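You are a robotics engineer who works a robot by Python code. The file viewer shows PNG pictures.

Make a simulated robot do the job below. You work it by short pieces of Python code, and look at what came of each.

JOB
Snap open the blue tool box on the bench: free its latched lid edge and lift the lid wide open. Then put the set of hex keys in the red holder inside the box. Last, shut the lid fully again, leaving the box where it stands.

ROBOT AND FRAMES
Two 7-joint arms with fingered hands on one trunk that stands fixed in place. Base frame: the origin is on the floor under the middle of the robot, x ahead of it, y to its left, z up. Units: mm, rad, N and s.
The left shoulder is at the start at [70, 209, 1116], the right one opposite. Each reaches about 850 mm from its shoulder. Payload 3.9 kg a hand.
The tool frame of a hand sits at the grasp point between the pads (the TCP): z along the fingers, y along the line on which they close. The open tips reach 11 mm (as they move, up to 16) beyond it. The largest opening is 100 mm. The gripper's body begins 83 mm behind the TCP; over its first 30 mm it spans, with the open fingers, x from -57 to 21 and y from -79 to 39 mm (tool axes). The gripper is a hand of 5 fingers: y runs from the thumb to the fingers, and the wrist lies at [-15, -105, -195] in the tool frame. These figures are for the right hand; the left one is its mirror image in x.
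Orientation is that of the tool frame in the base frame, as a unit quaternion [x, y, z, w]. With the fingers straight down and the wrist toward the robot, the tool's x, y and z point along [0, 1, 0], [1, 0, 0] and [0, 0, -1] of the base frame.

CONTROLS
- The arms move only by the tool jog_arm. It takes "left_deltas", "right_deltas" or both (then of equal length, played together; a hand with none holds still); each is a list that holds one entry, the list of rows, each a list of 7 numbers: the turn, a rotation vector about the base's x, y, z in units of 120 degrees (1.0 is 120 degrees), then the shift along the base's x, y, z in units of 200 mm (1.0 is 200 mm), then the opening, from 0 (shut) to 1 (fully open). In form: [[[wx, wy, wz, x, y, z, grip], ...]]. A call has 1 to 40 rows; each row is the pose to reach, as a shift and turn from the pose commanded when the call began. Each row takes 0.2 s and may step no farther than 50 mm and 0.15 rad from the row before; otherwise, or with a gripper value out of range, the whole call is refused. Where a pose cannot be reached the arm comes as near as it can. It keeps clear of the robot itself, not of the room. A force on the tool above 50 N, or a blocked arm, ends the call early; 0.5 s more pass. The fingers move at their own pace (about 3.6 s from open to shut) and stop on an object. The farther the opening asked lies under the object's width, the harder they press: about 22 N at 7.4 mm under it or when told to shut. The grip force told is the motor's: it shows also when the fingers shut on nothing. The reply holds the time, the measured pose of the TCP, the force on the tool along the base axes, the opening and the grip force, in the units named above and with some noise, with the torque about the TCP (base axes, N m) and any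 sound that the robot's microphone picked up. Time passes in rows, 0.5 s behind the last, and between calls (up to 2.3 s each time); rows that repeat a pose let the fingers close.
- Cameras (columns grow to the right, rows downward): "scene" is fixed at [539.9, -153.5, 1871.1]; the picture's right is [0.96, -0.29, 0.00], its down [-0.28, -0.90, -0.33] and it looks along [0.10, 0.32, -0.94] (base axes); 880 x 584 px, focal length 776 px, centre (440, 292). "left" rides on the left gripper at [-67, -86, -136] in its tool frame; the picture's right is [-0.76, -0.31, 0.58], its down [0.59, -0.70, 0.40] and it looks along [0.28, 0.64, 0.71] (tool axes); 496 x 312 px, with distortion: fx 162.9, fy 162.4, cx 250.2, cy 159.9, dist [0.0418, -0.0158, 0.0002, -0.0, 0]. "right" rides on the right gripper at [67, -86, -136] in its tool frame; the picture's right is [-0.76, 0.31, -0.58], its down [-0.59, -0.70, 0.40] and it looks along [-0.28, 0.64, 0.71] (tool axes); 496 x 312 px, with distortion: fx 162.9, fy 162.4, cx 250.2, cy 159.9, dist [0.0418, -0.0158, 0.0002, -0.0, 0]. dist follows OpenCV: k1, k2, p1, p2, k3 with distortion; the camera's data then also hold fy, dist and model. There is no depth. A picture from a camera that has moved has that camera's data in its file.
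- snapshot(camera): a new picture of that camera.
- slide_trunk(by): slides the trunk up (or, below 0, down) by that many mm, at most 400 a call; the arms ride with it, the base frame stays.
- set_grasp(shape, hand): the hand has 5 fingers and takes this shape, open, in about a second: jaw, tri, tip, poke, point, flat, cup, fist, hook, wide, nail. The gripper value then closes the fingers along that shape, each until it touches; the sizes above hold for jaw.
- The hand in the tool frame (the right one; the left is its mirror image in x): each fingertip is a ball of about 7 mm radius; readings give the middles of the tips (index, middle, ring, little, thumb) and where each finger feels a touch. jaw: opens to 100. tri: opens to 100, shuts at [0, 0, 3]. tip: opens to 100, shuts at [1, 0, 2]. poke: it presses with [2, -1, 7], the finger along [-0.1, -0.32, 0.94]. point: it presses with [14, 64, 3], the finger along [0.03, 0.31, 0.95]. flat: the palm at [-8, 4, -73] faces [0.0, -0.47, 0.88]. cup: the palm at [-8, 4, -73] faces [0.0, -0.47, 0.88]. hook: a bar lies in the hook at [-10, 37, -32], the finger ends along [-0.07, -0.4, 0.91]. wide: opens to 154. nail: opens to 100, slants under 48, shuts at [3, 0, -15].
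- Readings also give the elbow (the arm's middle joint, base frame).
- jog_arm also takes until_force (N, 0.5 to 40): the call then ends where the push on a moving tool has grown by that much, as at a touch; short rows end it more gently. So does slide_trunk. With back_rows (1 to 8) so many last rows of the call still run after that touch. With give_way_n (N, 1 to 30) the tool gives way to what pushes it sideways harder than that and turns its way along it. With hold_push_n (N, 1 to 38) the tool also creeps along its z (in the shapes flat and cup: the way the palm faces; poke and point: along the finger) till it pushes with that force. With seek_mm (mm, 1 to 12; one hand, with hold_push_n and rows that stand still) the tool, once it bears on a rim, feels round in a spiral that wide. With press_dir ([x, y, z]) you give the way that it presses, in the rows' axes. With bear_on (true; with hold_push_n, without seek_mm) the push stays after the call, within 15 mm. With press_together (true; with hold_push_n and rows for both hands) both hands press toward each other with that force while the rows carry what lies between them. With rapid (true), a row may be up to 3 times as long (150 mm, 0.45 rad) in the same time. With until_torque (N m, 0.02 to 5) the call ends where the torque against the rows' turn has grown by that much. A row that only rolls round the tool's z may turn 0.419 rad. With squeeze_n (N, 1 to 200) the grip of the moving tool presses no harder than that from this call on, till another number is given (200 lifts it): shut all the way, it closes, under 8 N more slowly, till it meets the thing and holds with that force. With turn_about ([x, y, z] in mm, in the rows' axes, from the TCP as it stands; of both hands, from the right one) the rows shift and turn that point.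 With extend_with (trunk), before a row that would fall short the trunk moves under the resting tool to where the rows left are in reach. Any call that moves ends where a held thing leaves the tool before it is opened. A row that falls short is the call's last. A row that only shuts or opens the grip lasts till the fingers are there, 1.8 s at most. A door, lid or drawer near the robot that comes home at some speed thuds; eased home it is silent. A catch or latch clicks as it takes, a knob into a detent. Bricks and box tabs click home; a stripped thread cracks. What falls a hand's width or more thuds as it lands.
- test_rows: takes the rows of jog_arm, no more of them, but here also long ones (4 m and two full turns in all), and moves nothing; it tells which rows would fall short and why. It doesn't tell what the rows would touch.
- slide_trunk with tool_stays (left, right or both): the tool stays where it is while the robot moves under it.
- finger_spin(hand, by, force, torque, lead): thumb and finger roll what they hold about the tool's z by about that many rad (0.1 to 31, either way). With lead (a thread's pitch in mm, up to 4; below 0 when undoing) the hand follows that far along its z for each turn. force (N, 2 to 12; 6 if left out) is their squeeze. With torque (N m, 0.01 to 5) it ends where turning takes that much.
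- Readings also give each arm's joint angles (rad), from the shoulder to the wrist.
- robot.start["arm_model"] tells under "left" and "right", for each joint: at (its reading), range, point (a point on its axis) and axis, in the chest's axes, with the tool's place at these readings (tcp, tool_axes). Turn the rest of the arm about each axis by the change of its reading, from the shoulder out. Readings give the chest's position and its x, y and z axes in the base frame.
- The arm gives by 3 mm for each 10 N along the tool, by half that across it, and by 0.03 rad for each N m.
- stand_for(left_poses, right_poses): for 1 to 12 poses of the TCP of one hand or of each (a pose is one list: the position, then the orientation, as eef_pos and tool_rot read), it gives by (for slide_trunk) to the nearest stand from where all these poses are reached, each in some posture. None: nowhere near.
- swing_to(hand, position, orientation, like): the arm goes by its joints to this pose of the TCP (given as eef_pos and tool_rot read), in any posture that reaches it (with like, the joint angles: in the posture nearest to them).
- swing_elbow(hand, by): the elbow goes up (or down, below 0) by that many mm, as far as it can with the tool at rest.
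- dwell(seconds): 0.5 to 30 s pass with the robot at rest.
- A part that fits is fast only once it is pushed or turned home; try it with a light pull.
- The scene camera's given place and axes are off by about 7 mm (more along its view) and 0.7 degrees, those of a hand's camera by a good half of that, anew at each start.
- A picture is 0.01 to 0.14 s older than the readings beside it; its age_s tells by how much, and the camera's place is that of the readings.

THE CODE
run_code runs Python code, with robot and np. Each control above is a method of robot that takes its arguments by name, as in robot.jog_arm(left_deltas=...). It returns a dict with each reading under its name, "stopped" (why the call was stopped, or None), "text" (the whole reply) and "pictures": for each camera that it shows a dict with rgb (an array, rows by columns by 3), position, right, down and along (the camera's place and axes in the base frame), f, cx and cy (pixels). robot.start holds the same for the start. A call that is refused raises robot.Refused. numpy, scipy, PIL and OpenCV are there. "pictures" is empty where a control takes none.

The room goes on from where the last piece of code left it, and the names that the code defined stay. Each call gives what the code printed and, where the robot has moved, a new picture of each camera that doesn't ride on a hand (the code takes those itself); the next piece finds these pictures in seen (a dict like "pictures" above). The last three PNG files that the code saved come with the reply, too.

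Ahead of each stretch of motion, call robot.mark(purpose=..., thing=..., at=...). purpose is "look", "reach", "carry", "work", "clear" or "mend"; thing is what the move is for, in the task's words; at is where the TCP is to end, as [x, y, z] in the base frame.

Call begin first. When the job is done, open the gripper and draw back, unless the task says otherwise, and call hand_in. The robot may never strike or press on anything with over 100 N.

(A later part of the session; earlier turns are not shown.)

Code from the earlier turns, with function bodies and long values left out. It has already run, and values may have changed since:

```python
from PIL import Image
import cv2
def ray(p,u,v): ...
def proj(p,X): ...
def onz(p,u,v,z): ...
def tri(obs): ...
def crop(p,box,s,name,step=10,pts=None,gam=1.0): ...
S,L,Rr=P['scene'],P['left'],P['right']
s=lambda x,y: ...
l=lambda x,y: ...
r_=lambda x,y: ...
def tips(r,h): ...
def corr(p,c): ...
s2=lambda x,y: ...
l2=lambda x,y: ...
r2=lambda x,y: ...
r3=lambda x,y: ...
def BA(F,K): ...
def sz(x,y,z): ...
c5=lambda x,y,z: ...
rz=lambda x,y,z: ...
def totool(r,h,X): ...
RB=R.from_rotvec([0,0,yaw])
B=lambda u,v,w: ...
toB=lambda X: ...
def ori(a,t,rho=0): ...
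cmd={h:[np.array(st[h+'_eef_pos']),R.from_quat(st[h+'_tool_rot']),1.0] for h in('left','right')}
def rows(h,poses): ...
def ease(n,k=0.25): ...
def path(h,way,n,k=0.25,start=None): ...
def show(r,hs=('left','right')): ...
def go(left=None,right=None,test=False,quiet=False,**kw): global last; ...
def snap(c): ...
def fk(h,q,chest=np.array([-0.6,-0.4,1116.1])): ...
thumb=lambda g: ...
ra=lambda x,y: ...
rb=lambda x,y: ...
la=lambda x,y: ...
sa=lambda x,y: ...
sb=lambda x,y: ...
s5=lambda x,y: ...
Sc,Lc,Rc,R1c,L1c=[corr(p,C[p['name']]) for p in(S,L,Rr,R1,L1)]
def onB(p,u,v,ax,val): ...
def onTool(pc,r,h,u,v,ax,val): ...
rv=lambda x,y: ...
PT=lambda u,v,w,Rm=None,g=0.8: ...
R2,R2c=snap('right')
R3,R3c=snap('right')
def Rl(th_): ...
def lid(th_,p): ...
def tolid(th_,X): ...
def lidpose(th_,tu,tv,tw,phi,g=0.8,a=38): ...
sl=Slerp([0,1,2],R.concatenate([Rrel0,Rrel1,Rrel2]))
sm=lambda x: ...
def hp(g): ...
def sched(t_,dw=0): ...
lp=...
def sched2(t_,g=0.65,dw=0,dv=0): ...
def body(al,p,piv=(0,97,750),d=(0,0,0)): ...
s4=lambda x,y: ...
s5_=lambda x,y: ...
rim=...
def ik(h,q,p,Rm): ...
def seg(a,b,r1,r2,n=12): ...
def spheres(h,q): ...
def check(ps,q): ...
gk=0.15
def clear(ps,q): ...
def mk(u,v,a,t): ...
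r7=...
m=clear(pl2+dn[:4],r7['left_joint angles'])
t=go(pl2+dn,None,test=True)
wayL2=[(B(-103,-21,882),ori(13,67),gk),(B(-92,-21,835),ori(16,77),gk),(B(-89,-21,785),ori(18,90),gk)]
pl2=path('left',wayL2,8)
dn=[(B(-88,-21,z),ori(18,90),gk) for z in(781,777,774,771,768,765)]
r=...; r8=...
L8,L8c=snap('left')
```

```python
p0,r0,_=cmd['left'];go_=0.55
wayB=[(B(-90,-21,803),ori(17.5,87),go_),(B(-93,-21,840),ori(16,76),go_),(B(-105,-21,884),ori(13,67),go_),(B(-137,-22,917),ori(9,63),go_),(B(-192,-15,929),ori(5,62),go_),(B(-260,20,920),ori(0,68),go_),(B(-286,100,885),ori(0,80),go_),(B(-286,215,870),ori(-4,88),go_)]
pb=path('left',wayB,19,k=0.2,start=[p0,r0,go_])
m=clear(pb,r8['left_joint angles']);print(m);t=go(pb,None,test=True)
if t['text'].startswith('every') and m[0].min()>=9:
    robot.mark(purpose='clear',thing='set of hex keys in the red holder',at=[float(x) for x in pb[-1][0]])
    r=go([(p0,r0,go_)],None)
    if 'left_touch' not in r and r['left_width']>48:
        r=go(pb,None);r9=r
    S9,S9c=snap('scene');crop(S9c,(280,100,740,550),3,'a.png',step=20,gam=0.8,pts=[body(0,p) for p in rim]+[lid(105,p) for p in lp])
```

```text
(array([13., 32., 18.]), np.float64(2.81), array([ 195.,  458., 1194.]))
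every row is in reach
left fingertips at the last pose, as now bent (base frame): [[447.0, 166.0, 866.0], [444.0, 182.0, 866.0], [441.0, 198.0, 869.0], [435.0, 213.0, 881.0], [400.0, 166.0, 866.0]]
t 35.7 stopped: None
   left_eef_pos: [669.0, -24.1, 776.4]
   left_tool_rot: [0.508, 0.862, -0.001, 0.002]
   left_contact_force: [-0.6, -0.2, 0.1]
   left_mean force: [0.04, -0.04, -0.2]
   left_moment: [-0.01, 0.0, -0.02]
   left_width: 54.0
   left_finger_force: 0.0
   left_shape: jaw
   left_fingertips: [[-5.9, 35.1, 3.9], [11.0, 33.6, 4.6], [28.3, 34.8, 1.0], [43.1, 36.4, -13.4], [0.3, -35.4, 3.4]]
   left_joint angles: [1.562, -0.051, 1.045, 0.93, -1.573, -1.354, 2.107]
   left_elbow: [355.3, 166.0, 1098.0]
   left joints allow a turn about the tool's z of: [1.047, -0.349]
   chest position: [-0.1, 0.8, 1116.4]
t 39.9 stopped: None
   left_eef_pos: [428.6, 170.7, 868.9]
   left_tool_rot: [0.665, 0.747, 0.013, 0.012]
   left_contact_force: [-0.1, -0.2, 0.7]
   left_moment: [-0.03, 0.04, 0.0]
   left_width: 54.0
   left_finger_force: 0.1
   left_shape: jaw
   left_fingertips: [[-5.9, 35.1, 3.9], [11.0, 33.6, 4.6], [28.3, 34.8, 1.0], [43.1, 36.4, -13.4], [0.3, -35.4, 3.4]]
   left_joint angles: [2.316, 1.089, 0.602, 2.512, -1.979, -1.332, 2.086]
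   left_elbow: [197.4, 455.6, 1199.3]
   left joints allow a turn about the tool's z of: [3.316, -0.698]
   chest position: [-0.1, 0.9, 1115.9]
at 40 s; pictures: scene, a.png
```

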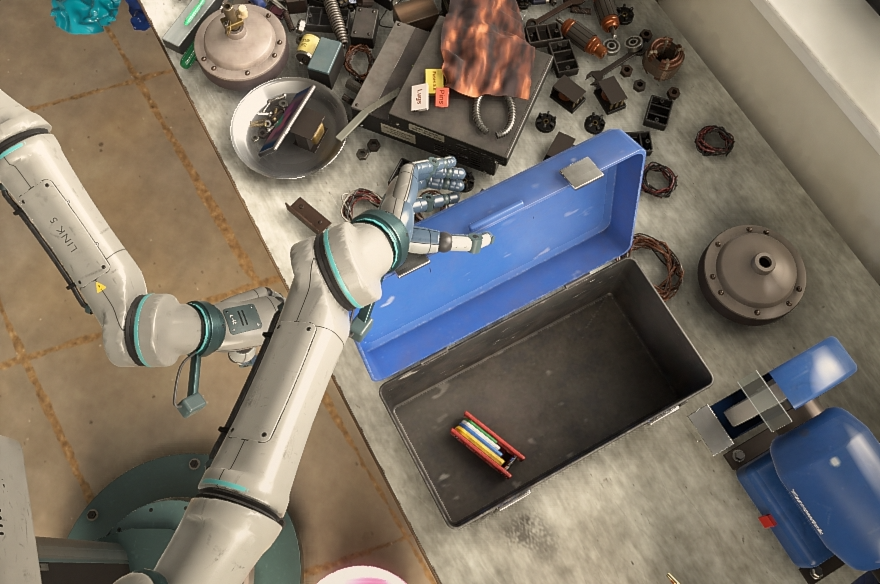

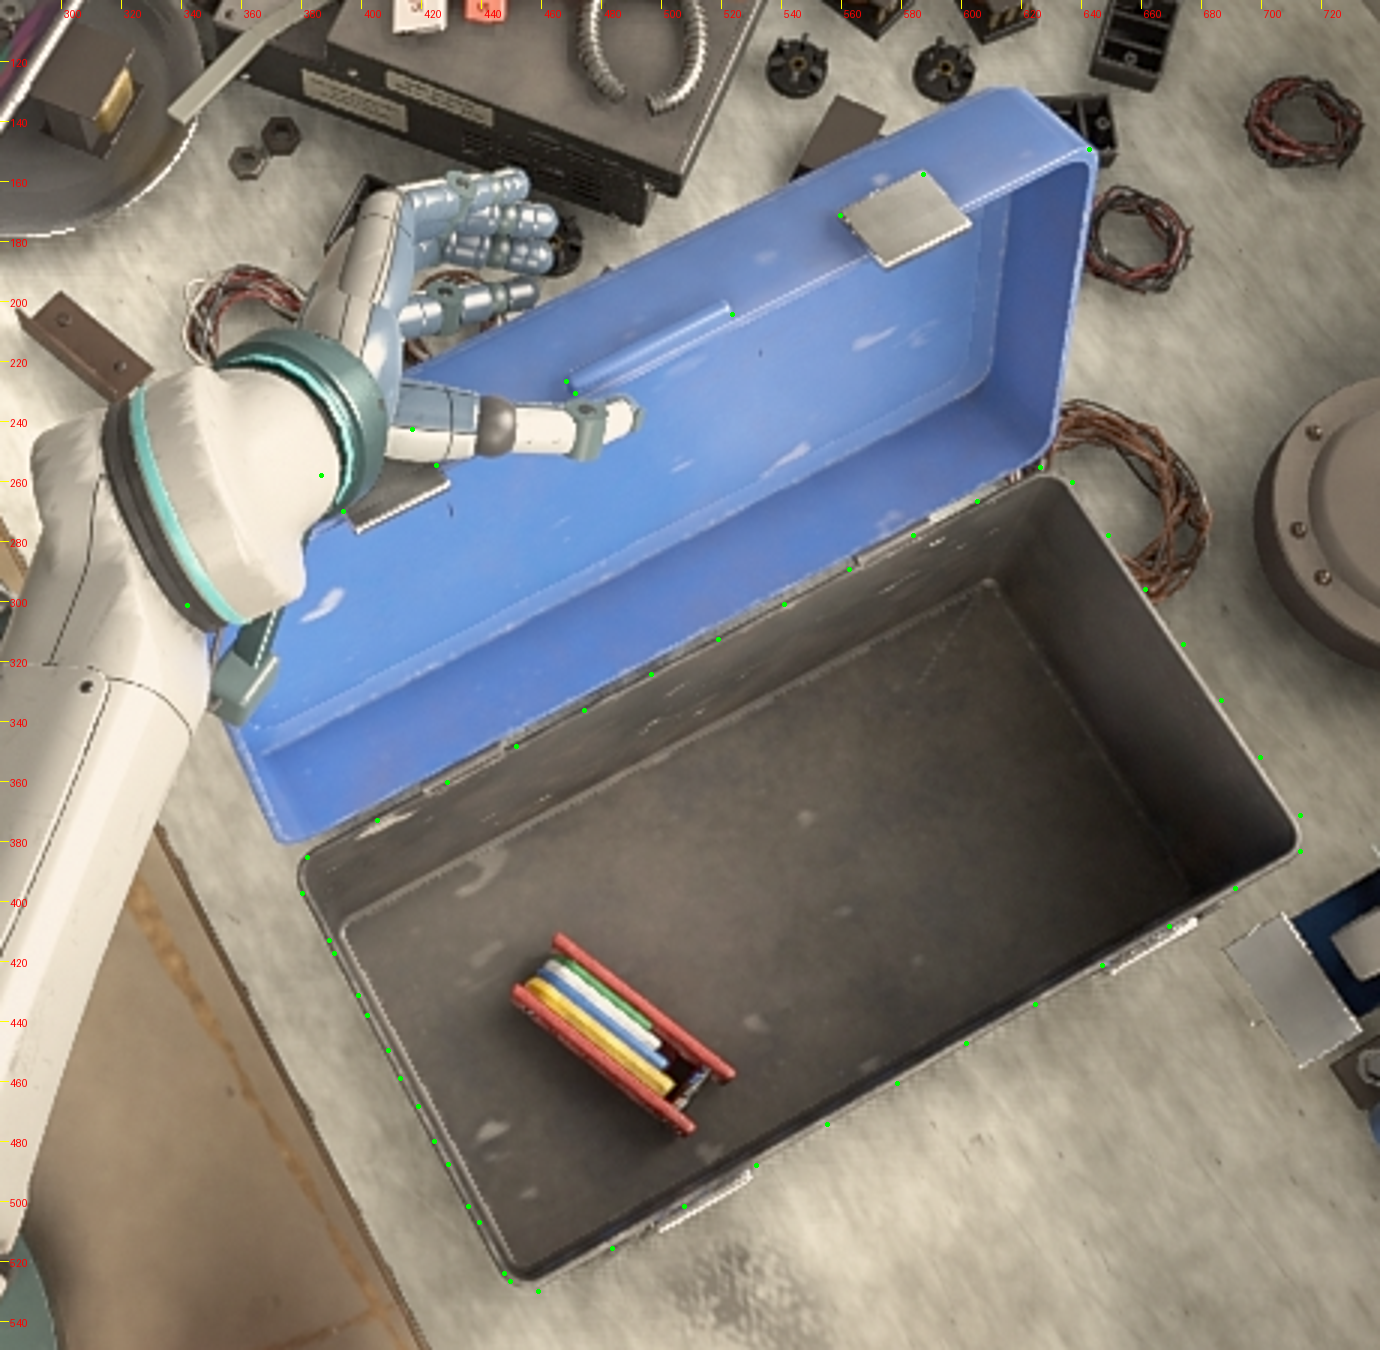

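```python
def sched3(t_,g=0.68):
    k=sm((t_-3.5)/26.5)+sm((t_-30)/70)
    Rm=Rl(max(t_,3.5))*sl(k)
    tu=-20;tv=np.interp(t_,[0,1.5,2.5,3.5,4.5,7,20],[-110.3,-110.3,-109.8,-108.2,-106.8,-105.5,-100]);tw=869.8
    return (lid(t_,(tu,tv,tw))-Rm.apply([0,-7.7-50*g,2.8]),Rm,g)
ang=103.5-(103.5-7)*ease(23,0.22);print(ang.round(1))
pc=[sched3(a) for a in ang]
t=go(None,pc+[sched3(3),sched3(0),(sched3(0)[0]-[0,0,20],sched3(0)[1],.68)],test=True)
if t['text'].startswith('every'):
    robot.mark(purpose='work',thing='lid of the blue tool box',at=[float(x) for x in sched3(0)[0]])
    r=go(None,pc);r10=r
    print([tolid(7,x).round(1) for x in tips(r,'right')])
    R10,R10c=snap('right');crop(R10c,(60,60,320,312),4,'r.png',gam=0.8,pts=[tips(r,'right')[4]]+[lid(7,p) for p in lp[:5]])
```

```text
[102.7 101.   98.2  94.5  89.7  84.4  79.1  73.8  68.5  63.2  57.8  52.5  47.2  41.9  36.6  31.3  26.   20.7  16.   12.2   9.5   7.7   7. ]
every row is in reach
right fingertips at the last pose, as now bent (base frame): [[772.0, -59.0, 922.0], [786.0, -69.0, 922.0], [797.0, -80.0, 926.0], [799.0, -102.0, 935.0], [751.0, -101.0, 849.0]]
t 45.0 stopped: None
   right_eef_pos: [760.8, -76.3, 931.2]
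   right_tool_rot: [0.278, 0.833, 0.434, 0.199]
   right_contact_force: [-0.3, -1.0, -2.9]
   right_moment: [0.02, -0.02, 0.02]
   right_width: 66.7
   right_finger_force: 0.1
   right_shape: jaw
   right_fingertips: [[6.1, 41.1, 2.9], [-10.8, 40.8, 4.1], [-26.6, 42.1, 1.4], [-42.6, 42.2, -14.7], [-0.6, -43.4, 3.2]]
   right_touch: [-, -, -, -, [0.9, -37.2, 0.9]]
   right_joint angles: [0.951, 0.473, 2.299, 0.941, -0.326, -0.717, -1.621]
   right_elbow: [297.9, -320.7, 977.6]
   right joints allow a turn about the tool's z of: [3.491, -0.524]
   chest position: [0.3, 0.6, 1116.9]
[array([  7.2, -76.5, 941.7]), array([ 18.6, -89. , 940.8]), array([  27.2, -102.4,  943.1]), array([  26.4, -123.7,  950.9]), array([ -20. , -106.9,  867.4])]
at 45 s; pictures: scene, r.png
```

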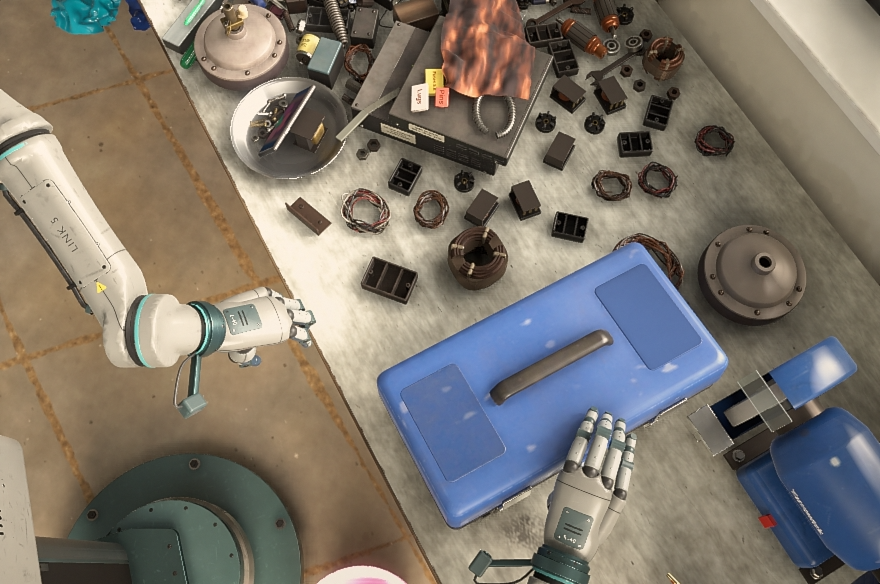

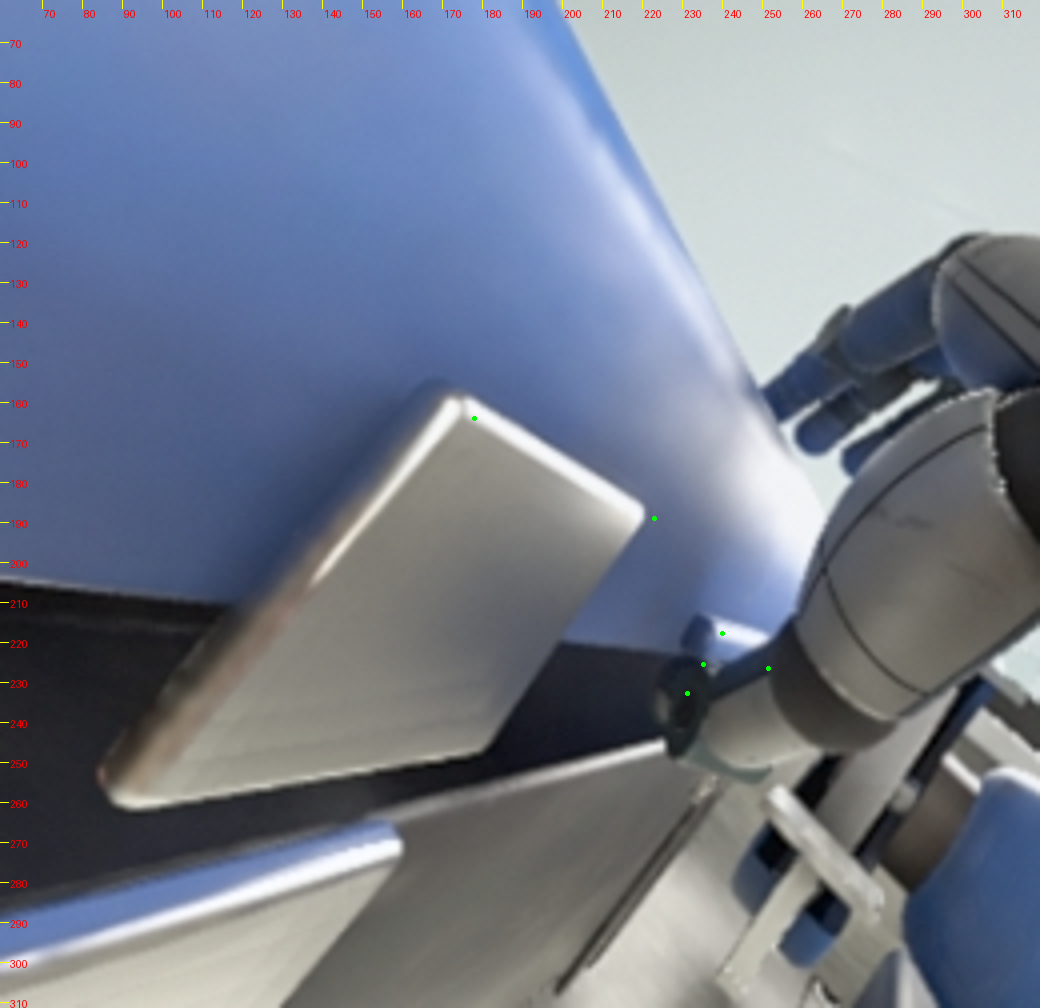

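```python
print('low plate',onB(R3c,60+490/5-.5,60+1005/5-.5,0,-89),onB(R10c,60+398/4-.5,60+847/4-.5,0,-89),onB(R2c,120+427/6-.5,110+661/6-.5,0,-89))
print('up plate',tolid(3.4,B(*onB(R3c,60+730/5-.5,60+660/5-.5,0,-91))),tolid(6.7,B(*onB(R10c,60+640/4-.5,60+512/4-.5,0,-91))),onB(R2c,120+595/6-.5,110+432/6-.5,0,-91))
chest=np.array(r10['chest position']);q=np.array(r10['right_joint angles'])
for dz in(10,20,30,40):
    q=ik('right',q,cmd['right'][0]-[0,0,dz],cmd['right'][1])
J=fk('right',q,chest)[2];print(toB(J[3:]).round())
sp=np.array(seg(J[4],J[5],42,42,40))
for z in(850,870): print(z,(np.linalg.norm(sp[:,:3]-onz(Rc,*rv(270,735),z),axis=1)-42).min())
print(toB(tips(r10,'right')[4]),cmd['right'][0])
```

```text
low plate [ -89.  -108.6  875.3] [ -89.  -106.1  873.9] [ -89.  -110.3  873.8]
up plate [ -91.     -108.7491  897.6344] [ -91.     -106.5923  896.3039] [ -91.  -110.4  895.6]
[[-502. -225.  967.]
 [-396. -244.  936.]
 [-169. -239.  912.]
 [-126. -204.  916.]]
850 33.510121812792036
870 11.805628494485319
[ -19.9598 -106.1842  893.3008] [760.6054 -75.4415 931.8045]
at 45 s; pictures: none, as the robot has not moved
```

```python
p0,r0,g0=cmd['right']
pd=[(p0+RB.apply([0,dv,-dz]),r0,g0) for dv,dz in[(-.3,5),(-.7,10),(-1.1,14),(-1.3,18),(-1.3,22),(-1.5,25),(-2,28),(-2.5,31),(-2.5,34),(-2.5,37),(-2.5,40)]]
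robot.mark(purpose='work',thing='lid of the blue tool box',at=[float(x) for x in pd[-3][0]])
r=go(None,pd,until_force=13);r11=r
print(toB(tips(r,'right')))
R11,R11c=snap('right');crop(R11c,(60,60,320,312),4,'r.png',gam=0.8)
L11,L11c=snap('left');crop(L11c,(150,0,496,200),3,'l.png',step=20,gam=0.7)
```

```text
t 47.3 stopped: stopped in row 9 (right hand): the force on the tool changed by as much as was asked; the commanded pose now lies on the row's line, as far along as the tool got
   right_eef_pos: [760.3, -77.4, 916.4]
   right_tool_rot: [0.277, 0.833, 0.435, 0.201]
   right_contact_force: [1.2, -1.2, 6.6]
   right_moment: [-0.15, 0.03, 0.02]
   right_width: 71.6
   right_finger_force: 0.1
   right_shape: jaw
   right_fingertips: [[6.8, 40.5, 3.8], [-10.8, 40.8, 4.1], [-26.6, 42.1, 1.4], [-42.6, 42.2, -14.7], [0.4, -40.0, 3.5]]
   right_touch: [-, -, -, -, [2.8, -43.1, 6.9]]
   right_joint angles: [0.976, 0.469, 2.224, 0.878, -0.188, -0.747, -1.712]
   right_elbow: [300.6, -317.4, 980.8]
   right joints allow a turn about the tool's z of: [3.316, -0.349]
   chest position: [-0.8, -0.5, 1117.0]
   stopped in row 9 (right hand): the force on the tool changed by as much as was asked; the commanded pose now lies on the row's line, as far along as the tool got
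[[   6.2948  -67.1831  947.5589]
 [  17.7277  -80.4571  949.2992]
 [  26.3497  -93.4202  953.329 ]
 [  25.5249 -113.6339  963.6221]
 [ -19.6447 -104.9061  881.035 ]]
at 47 s; pictures: scene, r.png, l.png
```

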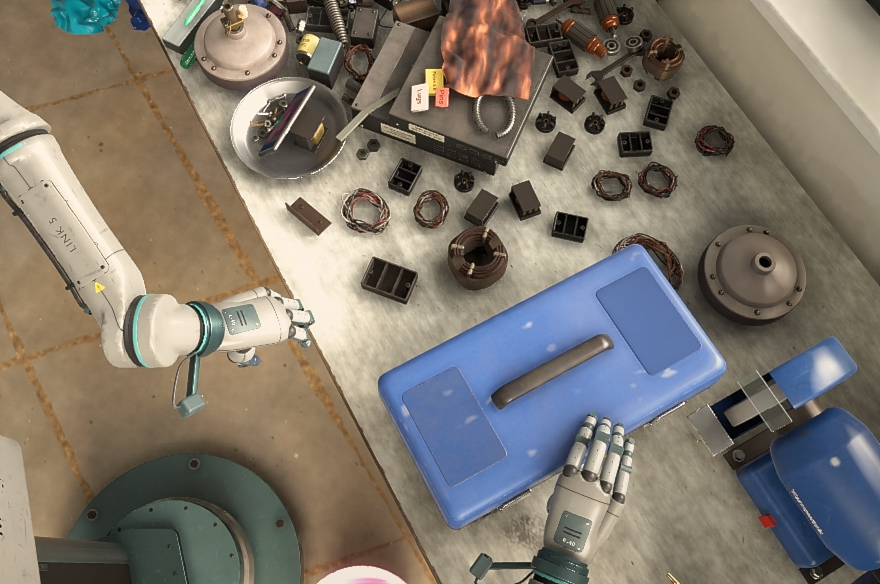

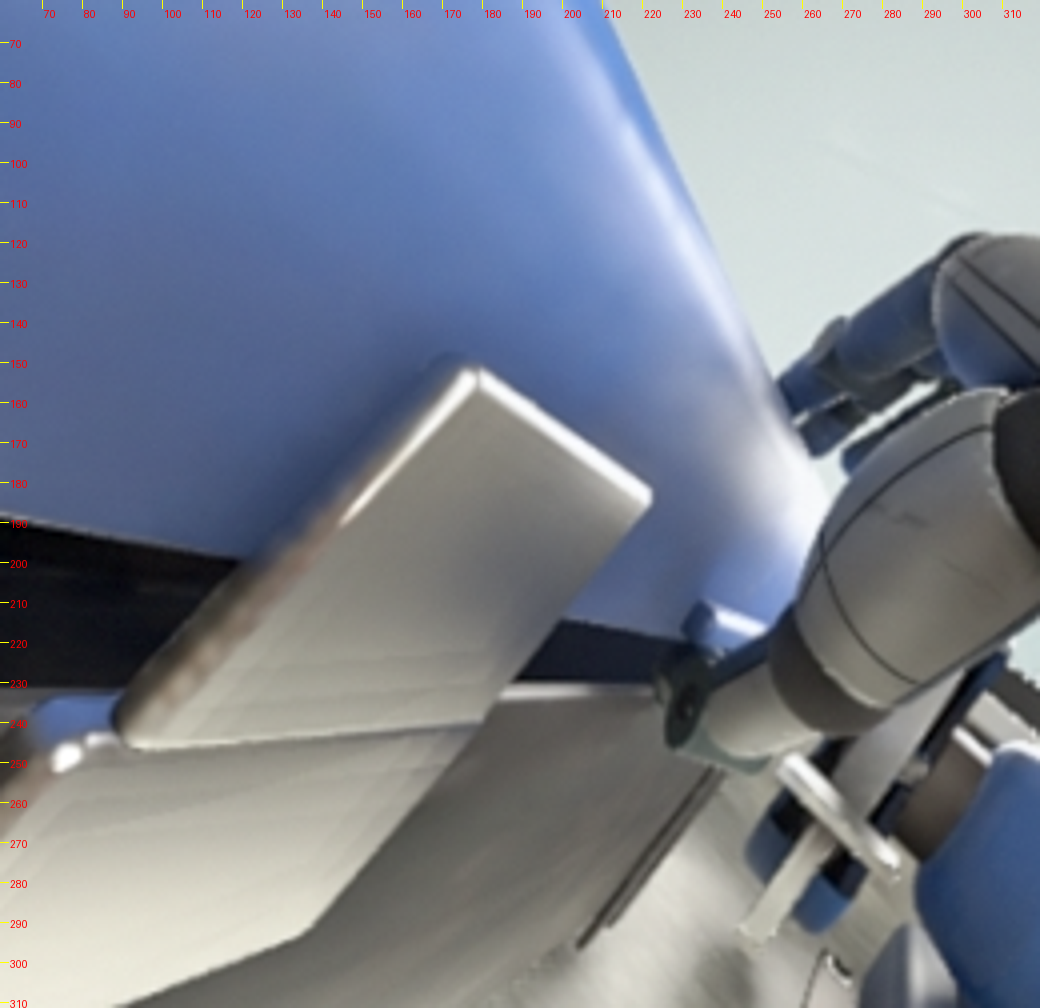

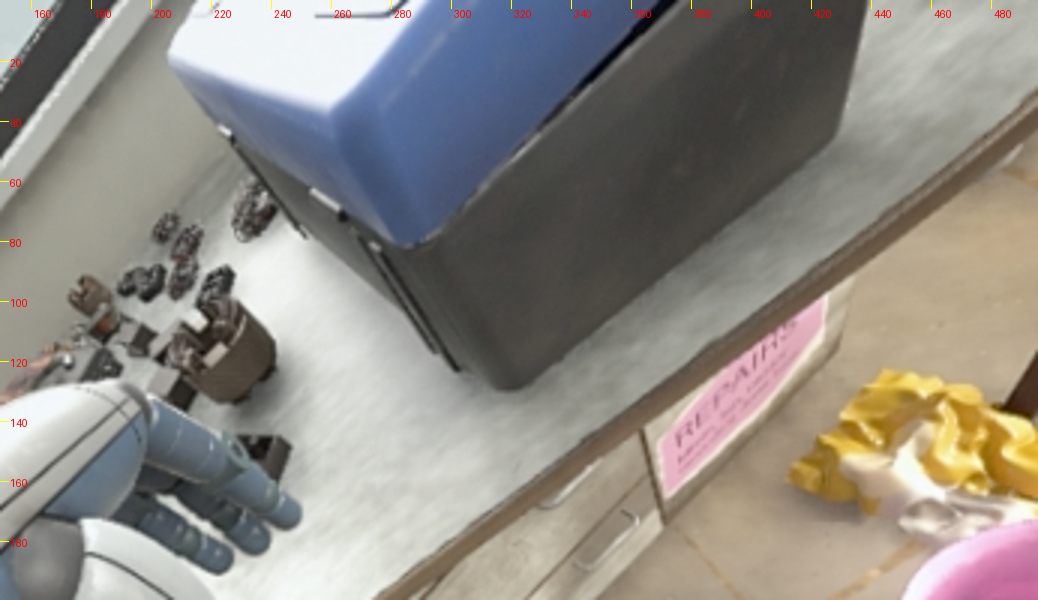

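```python
p0,r0,g0=cmd['right']
pd=[(p0+RB.apply([0,dv,dz]),r0,g0) for dv,dz in[(-2,1.5),(-3.4,0.5),(-3.8,-2),(-3.8,-4.5),(-3.8,-7),(-4,-9)]]
robot.mark(purpose='work',thing='lid of the blue tool box',at=[float(x) for x in pd[-1][0]-[0,0,6]])
r=go(None,pd);r12=r
print(toB(tips(r,'right')))
R12,R12c=snap('right');crop(R12c,(60,60,320,312),4,'r.png',gam=0.8)
```

```text
t 49.0 stopped: None
   right_eef_pos: [759.8, -83.4, 910.5]
   right_tool_rot: [0.279, 0.832, 0.435, 0.202]
   right_contact_force: [-4.0, -3.0, 10.0]
   right_moment: [-0.04, 0.07, 0.04]
   right_width: 65.8
   right_finger_force: 9.1
   right_shape: jaw
   right_fingertips: [[6.7, 41.0, 3.8], [-10.8, 40.8, 4.1], [-26.3, 35.9, 0.8], [-43.3, 36.0, -12.6], [-0.2, -32.7, 3.5]]
   right_touch: [[5.8, 37.7, 5.7], [-11.8, 35.4, 6.5], -, -, [2.0, -31.6, 5.1]]
   right_joint angles: [0.986, 0.476, 2.182, 0.853, -0.11, -0.766, -1.752]
   right_elbow: [302.2, -315.8, 980.3]
   right joints allow a turn about the tool's z of: [3.491, -0.349]
   chest position: [-3.1, -1.4, 1116.4]
[[   5.0128  -72.9518  942.1179]
 [  16.133   -86.406   943.4229]
 [  21.7897 -101.9751  942.5537]
 [  23.3378 -121.6433  951.4608]
 [ -18.2307 -108.1282  881.2759]]
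at 49 s; pictures: scene, r.png
```

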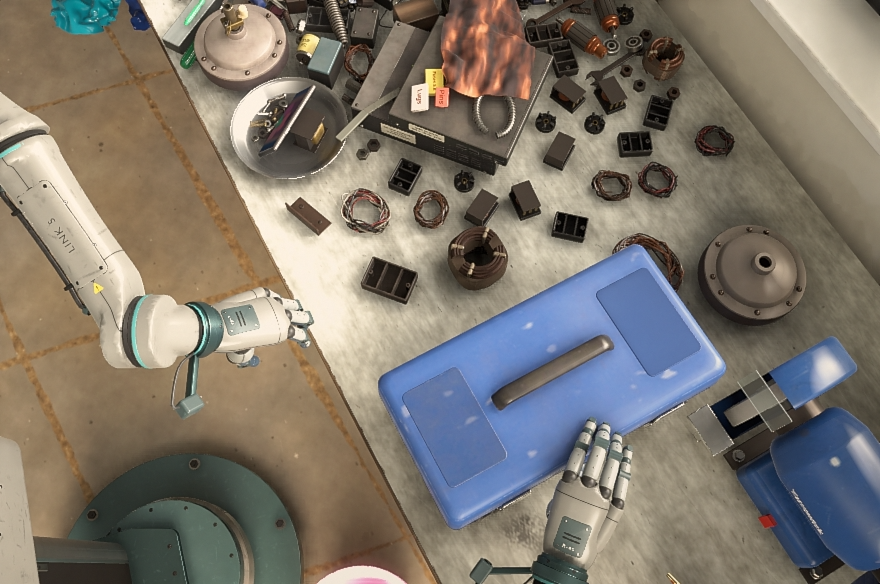

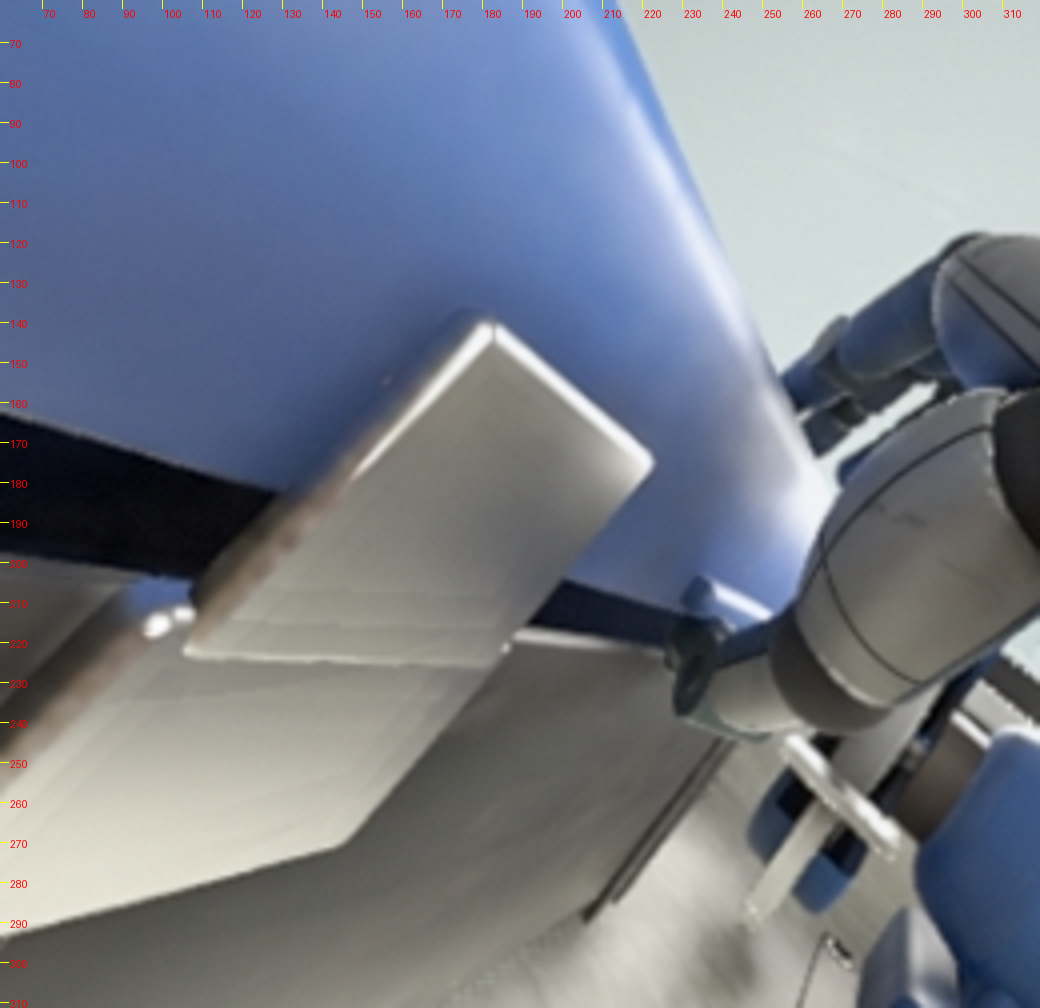

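```python
p0,r0,g0=cmd['right']
pd=[(p0+RB.apply([0,dv,dz]),r0,0.8) for dv,dz in[(0,4),(0.5,8),(1,10)]]
robot.mark(purpose='mend',thing='lid of the blue tool box, resting on the thumb',at=[float(x) for x in pd[-1][0]])
r=go(None,pd);r13=r
print(toB(tips(r,'right')))
R13,R13c=snap('right');crop(R13c,(60,60,320,312),4,'r.png',gam=0.8)
```

```text
t 50.1 stopped: None
   right_eef_pos: [760.9, -78.8, 917.1]
   right_tool_rot: [0.278, 0.832, 0.435, 0.201]
   right_contact_force: [1.4, 1.0, 7.1]
   right_moment: [-0.02, -0.02, 0.0]
   right_width: 81.3
   right_finger_force: 0.1
   right_shape: jaw
   right_fingertips: [[6.0, 47.3, 1.8], [-11.1, 47.8, 3.5], [-26.9, 48.0, 0.8], [-42.7, 45.4, -18.2], [-0.3, -41.5, 3.1]]
   right_touch: [-, -, -, -, [3.2, -43.3, 8.4]]
   right_joint angles: [0.998, 0.482, 2.173, 0.871, -0.115, -0.747, -1.744]
   right_elbow: [304.5, -321.5, 983.3]
   right joints allow a turn about the tool's z of: [3.316, -0.349]
   chest position: [-1.0, 0.1, 1116.6]
[[   8.3405  -67.5995  955.1292]
 [  20.4586  -79.7455  956.2137]
 [  28.6446  -93.1771  959.3043]
 [  24.6709 -115.7665  968.8609]
 [ -19.7478 -107.661   880.7454]]
at 50 s; pictures: scene, r.png
```

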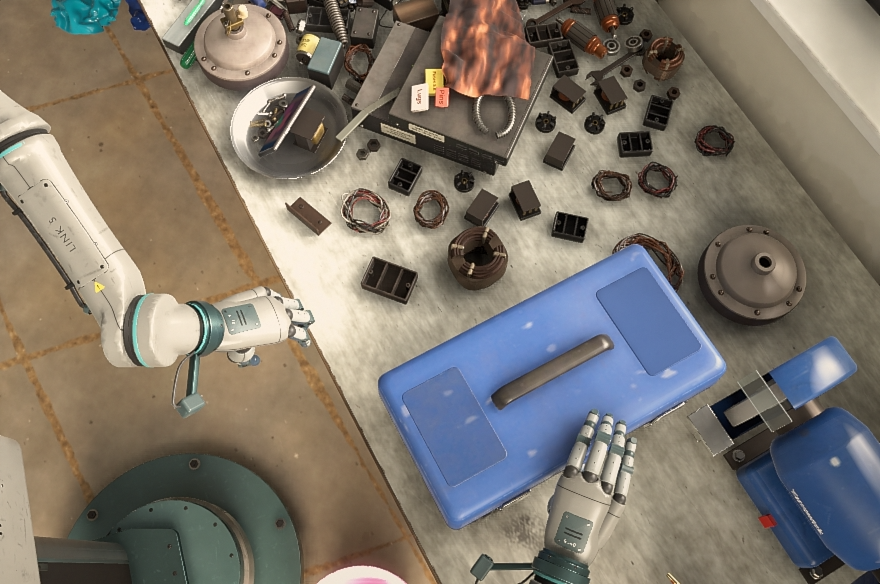

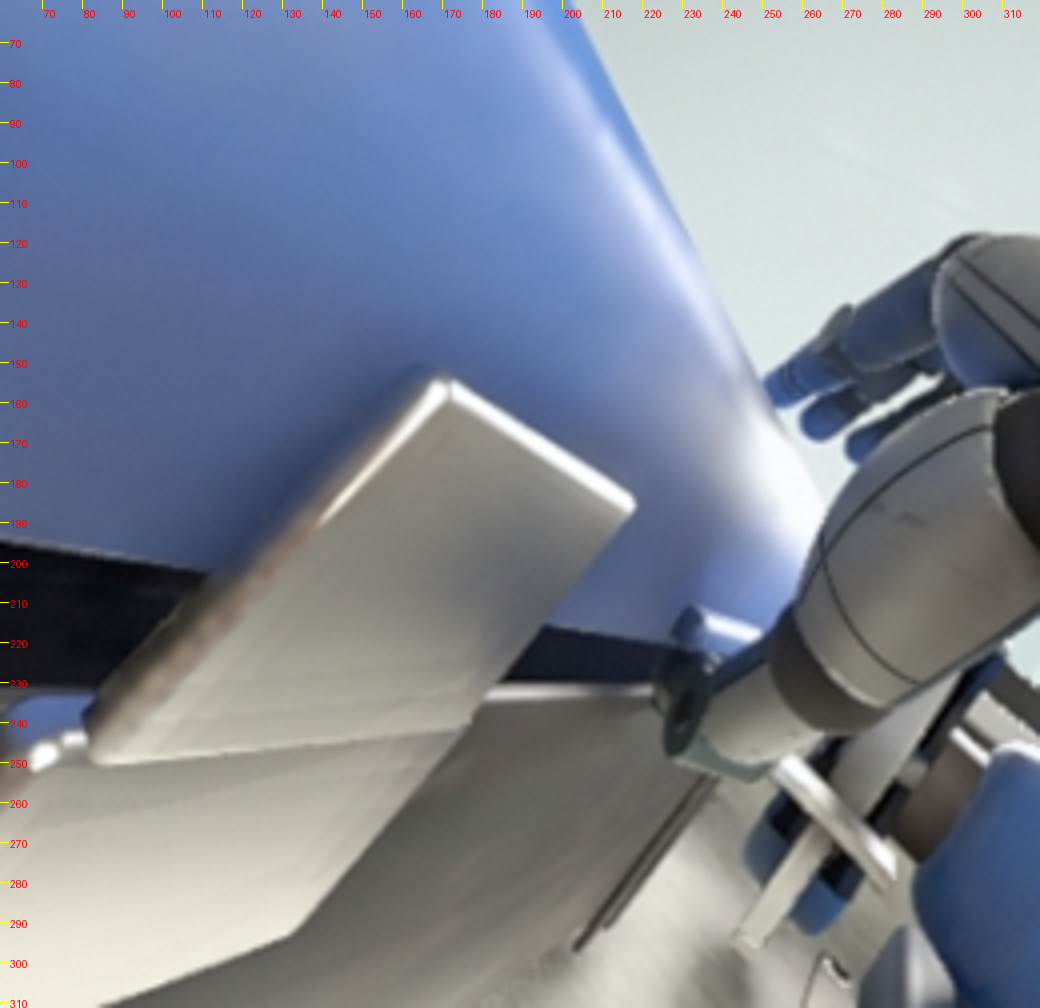

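```python
p0,r0,g0=cmd['right']
pd=[(p0+RB.apply([0,dv,dz]),r0,0.8) for dv,dz in[(-.3,4),(-1,7)]]
robot.mark(purpose='mend',thing='lid of the blue tool box, resting on the thumb',at=[float(x) for x in pd[-1][0]])
r=go(None,pd);r14=r
tb=toB(tips(r,'right'));print(tb)
if tb[4][1]<-109.8 and r['right_contact_force'][2]<1:
    p0,r0,g0=cmd['right']
    pd=[(p0+RB.apply([0,dv,dz]),r0,0.8) for dv,dz in[(0,-4),(0,-8),(0,-11),(-.5,-14)]]
    robot.mark(purpose='work',thing='lid of the blue tool box',at=[float(x) for x in pd[-1][0]])
    r=go(None,pd,until_force=7);r14=r
    print(toB(tips(r,'right')))
R14,R14c=snap('right');crop(R14c,(60,60,320,312),4,'r.png',gam=0.8)
```

```text
t 51.0 stopped: None
   right_eef_pos: [763.4, -81.4, 919.5]
   right_tool_rot: [0.278, 0.833, 0.435, 0.2]
   right_contact_force: [-0.2, 0.8, 0.0]
   right_moment: [-0.01, -0.02, 0.0]
   right_width: 79.6
   right_finger_force: 0.1
   right_shape: jaw
   right_fingertips: [[6.0, 47.3, 1.8], [-11.1, 47.8, 3.5], [-26.9, 48.0, 0.8], [-42.7, 45.4, -18.2], [0.5, -53.1, 2.4]]
   right_joint angles: [1.0, 0.494, 2.166, 0.883, -0.119, -0.74, -1.735]
   right_elbow: [301.6, -324.6, 986.7]
   right joints allow a turn about the tool's z of: [3.491, -0.349]
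   chest position: [-0.4, 0.5, 1116.9]
   heard: click
[[  10.348   -70.6071  957.4999]
 [  22.4857  -82.7358  958.558 ]
 [  30.6972  -96.156   961.6304]
 [  26.7757 -118.7518  971.1934]
 [ -23.1368 -115.1196  873.785 ]]
t 52.2 stopped: None
   right_eef_pos: [762.4, -81.9, 904.9]
   right_tool_rot: [0.278, 0.833, 0.435, 0.199]
   right_contact_force: [-0.6, 0.5, 0.2]
   right_moment: [-0.03, -0.03, -0.02]
   right_width: 75.5
   right_finger_force: 0.0
   right_shape: jaw
   right_fingertips: [[6.0, 47.3, 1.8], [-11.1, 47.8, 3.5], [-26.9, 48.0, 0.8], [-42.7, 45.4, -18.2], [-0.1, -48.2, 2.5]]
   right_joint angles: [0.988, 0.468, 2.178, 0.838, -0.105, -0.771, -1.761]
   right_elbow: [303.4, -320.6, 984.2]
   right joints allow a turn about the tool's z of: [3.316, -0.349]
   chest position: [0.6, -0.1, 1116.8]
[[   9.3083  -70.9286  942.898 ]
 [  21.4581  -83.0477  943.9271]
 [  29.686   -96.4633  946.9754]
 [  25.7988 -119.0708  956.5249]
 [ -21.9907 -113.8323  863.289 ]]
at 52 s; pictures: scene, r.png
```

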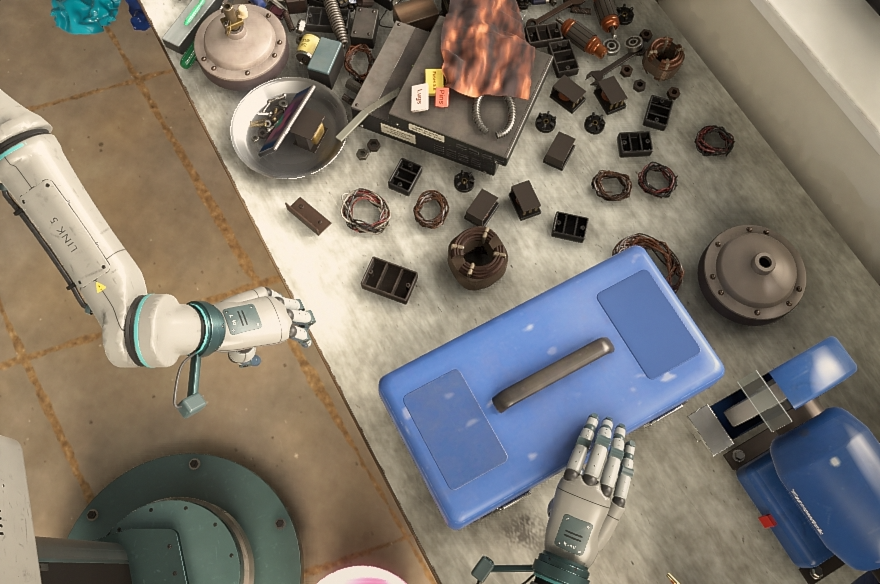

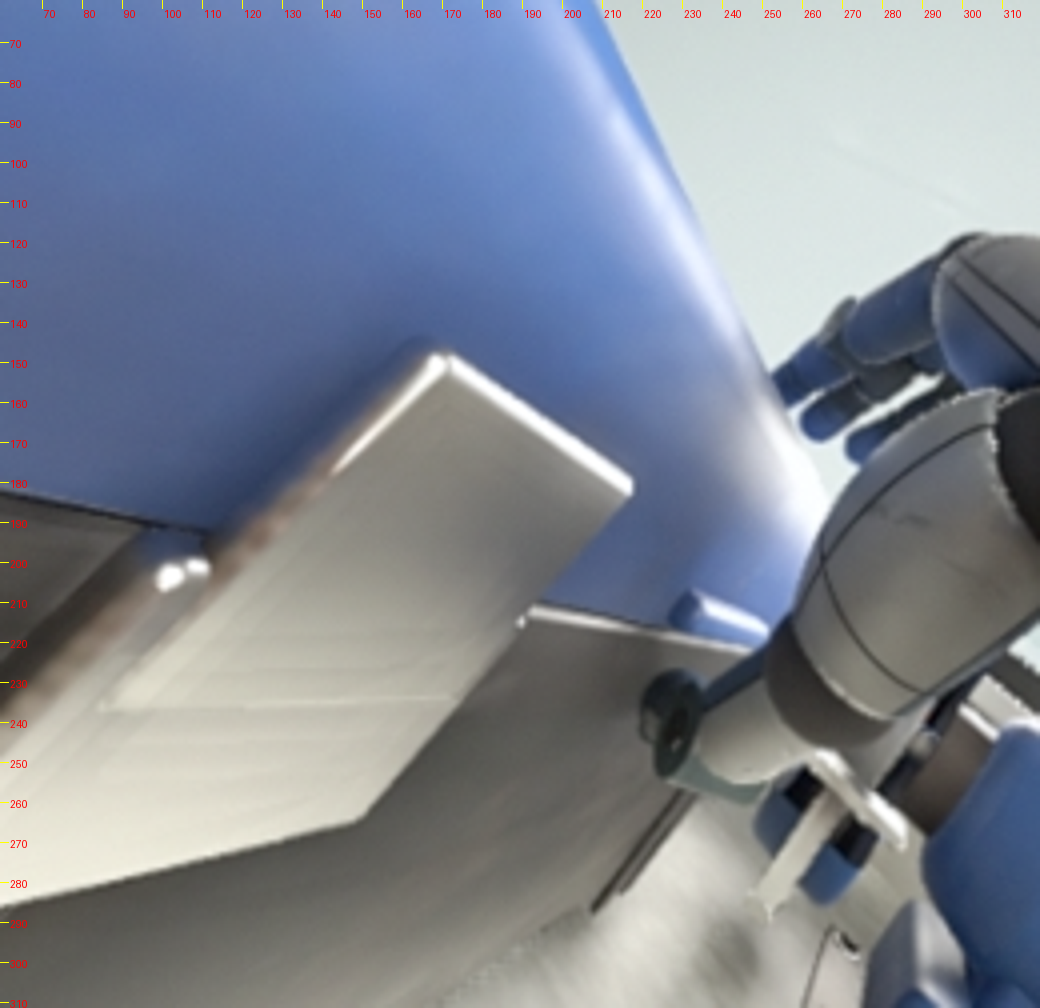

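```python
p0,r0,g0=cmd['right']
pd=[(p0-[0,0,dz],r0,0.8) for dz in(3,6,8,10,12)]
robot.mark(purpose='work',thing='lid of the blue tool box',at=[float(x) for x in pd[2][0]])
r=go(None,pd,until_force=8);r15=r
print(toB(tips(r,'right')))
R15,R15c=snap('right')
a=np.hstack([R2['rgb'][90:312,40:290],R15['rgb'][90:312,40:290]])
Image.fromarray(a).resize((1500,666),Image.BICUBIC).save('r.png')
```

```text
t 53.7 stopped: None
   right_eef_pos: [763.1, -80.7, 895.4]
   right_tool_rot: [0.28, 0.831, 0.436, 0.202]
   right_contact_force: [0.1, -0.1, 3.6]
   right_moment: [0.13, -0.04, -0.03]
   right_width: 83.1
   right_finger_force: 0.1
   right_shape: jaw
   right_fingertips: [[6.5, 48.6, 2.5], [-11.4, 48.4, 4.0], [-26.9, 48.0, 0.8], [-42.7, 45.4, -18.2], [-0.1, -48.2, 2.5]]
   right_touch: [[5.8, 44.2, 4.9], [-10.7, 44.0, 7.1], -, -, -]
   right_joint angles: [0.976, 0.449, 2.19, 0.801, -0.089, -0.799, -1.784]
   right_elbow: [300.5, -311.6, 979.2]
   right joints allow a turn about the tool's z of: [3.491, -0.349]
   chest position: [-1.1, 0.8, 1116.8]
[[  10.8447  -68.7939  934.1798]
 [  23.0124  -81.9926  934.8443]
 [  30.382   -95.7208  937.6506]
 [  26.2966 -118.3171  947.1436]
 [ -20.989  -112.6113  853.6786]]
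at 54 s; pictures: scene, r.png
```

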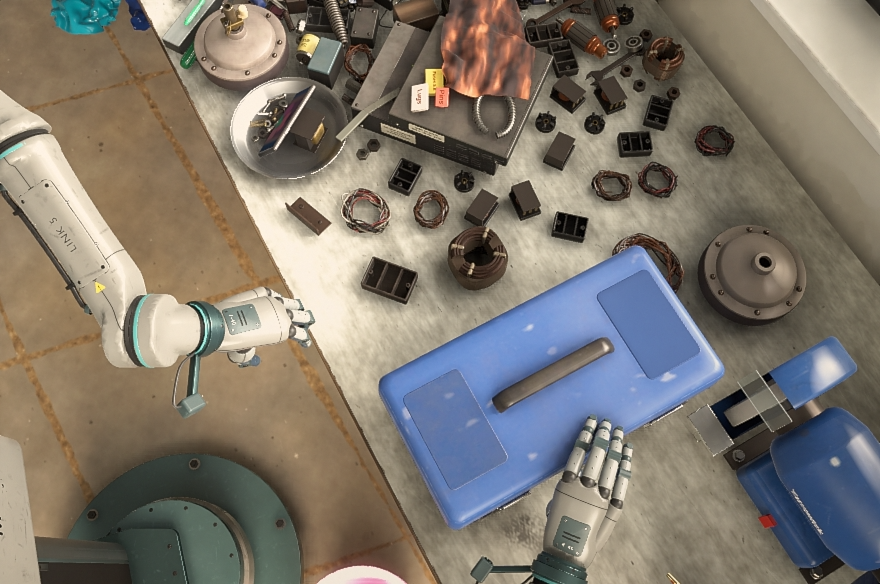

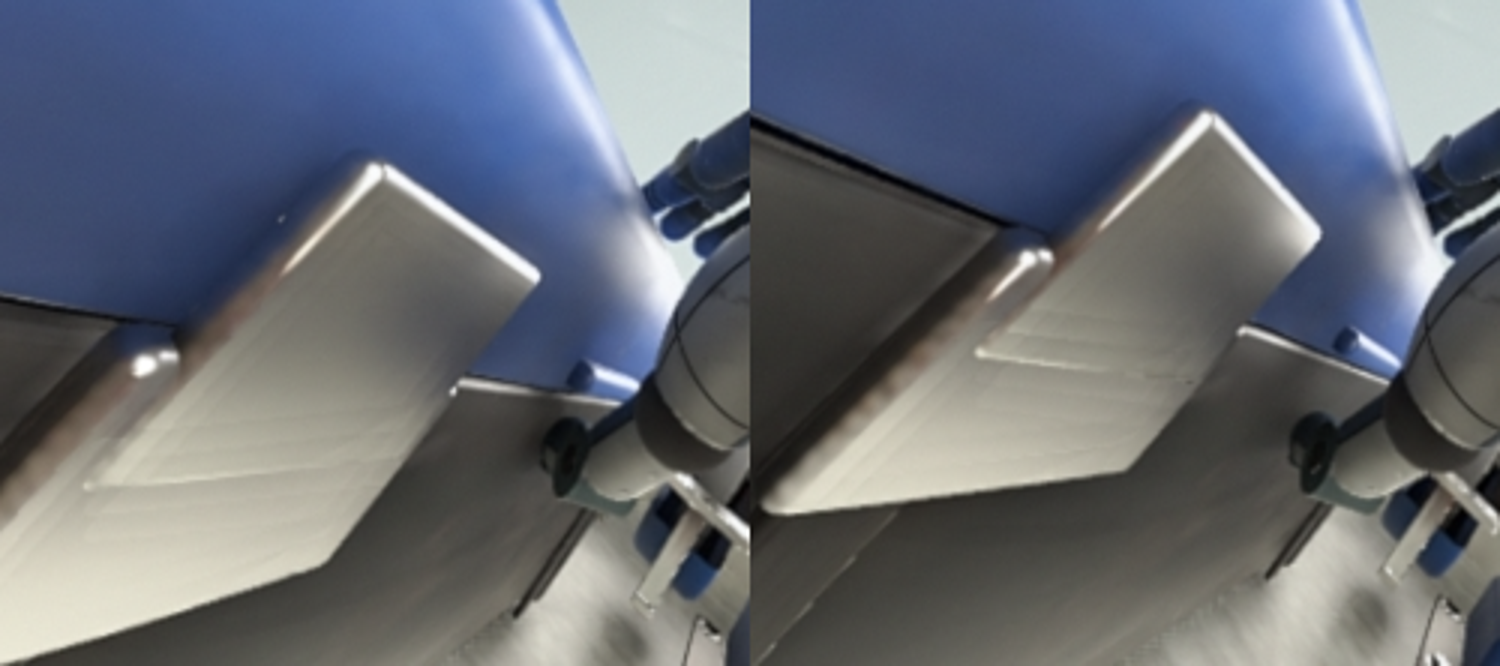

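```python
p0,r0,g0=cmd['right']
way=[(p0+RB.apply(d),r0,g) for d,g in[((-1,-7,7),.8),((-8,-22,17),.85),((-35,-36,72),1),((-110,-40,160),1)]]
pr=path('right',way,10,k=0.35)
t=go(None,pr,test=True)
if t['text'].startswith('every'):
    robot.mark(purpose='clear',thing='blue tool box',at=[float(x) for x in pr[-1][0]])
    r=go(None,pr)
S16,S16c=snap('scene');L16,L16c=snap('left')
d=np.abs(cv2.GaussianBlur(S16['rgb'],(3,3),0).astype(int)-cv2.GaussianBlur(S['rgb'],(3,3),0).astype(int))
Image.fromarray(np.clip(d*3,0,255).astype(np.uint8)).save('d.png')
crop(L16c,(150,0,496,200),3,'l.png',step=20,gam=0.7)
for u,v in[(390,385),(458,520),(715,372),(635,255),(500,403),(607,345)]:
    f=lambda p:cv2.cvtColor(p['rgb'],cv2.COLOR_RGB2LAB)[v-16:v+16,u-16:u+16,2].astype(np.float32)
    print((u,v),cv2.findTransformECC(f(S),f(S16),np.eye(2,3,dtype=np.float32),cv2.MOTION_TRANSLATION)[1][:,2].round(2))
```

```text
every row is in reach
right fingertips at the last pose, as now bent (base frame): [[672.0, -114.0, 1091.0], [687.0, -123.0, 1092.0], [697.0, -136.0, 1094.0], [698.0, -158.0, 1104.0], [649.0, -163.0, 1010.0]]
t 56.2 stopped: None
   right_eef_pos: [661.3, -141.8, 1052.3]
   right_tool_rot: [0.276, 0.834, 0.434, 0.199]
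   right_contact_force: [0.1, 0.7, -0.6]
   right_moment: [0.02, 0.02, -0.03]
   right_width: 99.4
   right_finger_force: 0.1
   right_shape: jaw
   right_fingertips: [[5.9, 55.5, 0.3], [-11.1, 56.7, 3.8], [-26.7, 56.9, 0.6], [-42.1, 53.0, -21.4], [-0.5, -58.0, 2.9]]
   right_joint angles: [1.068, 1.068, 2.093, 1.614, -0.127, -0.478, -1.494]
   right_elbow: [214.0, -449.6, 1051.7]
   right joints allow a turn about the tool's z of: [6.283, -3.491]
   chest position: [0.4, 0.3, 1116.5]
(390, 385) [-1.08 -1.85]
(458, 520) [-1.63 -2.03]
(715, 372) [-1.05  0.06]
(635, 255) [-0.54 -0.39]
(500, 403) [-1.55 -1.03]
(607, 345) [-1.01 -0.65]
at 56 s; pictures: scene, d.png, l.png
```

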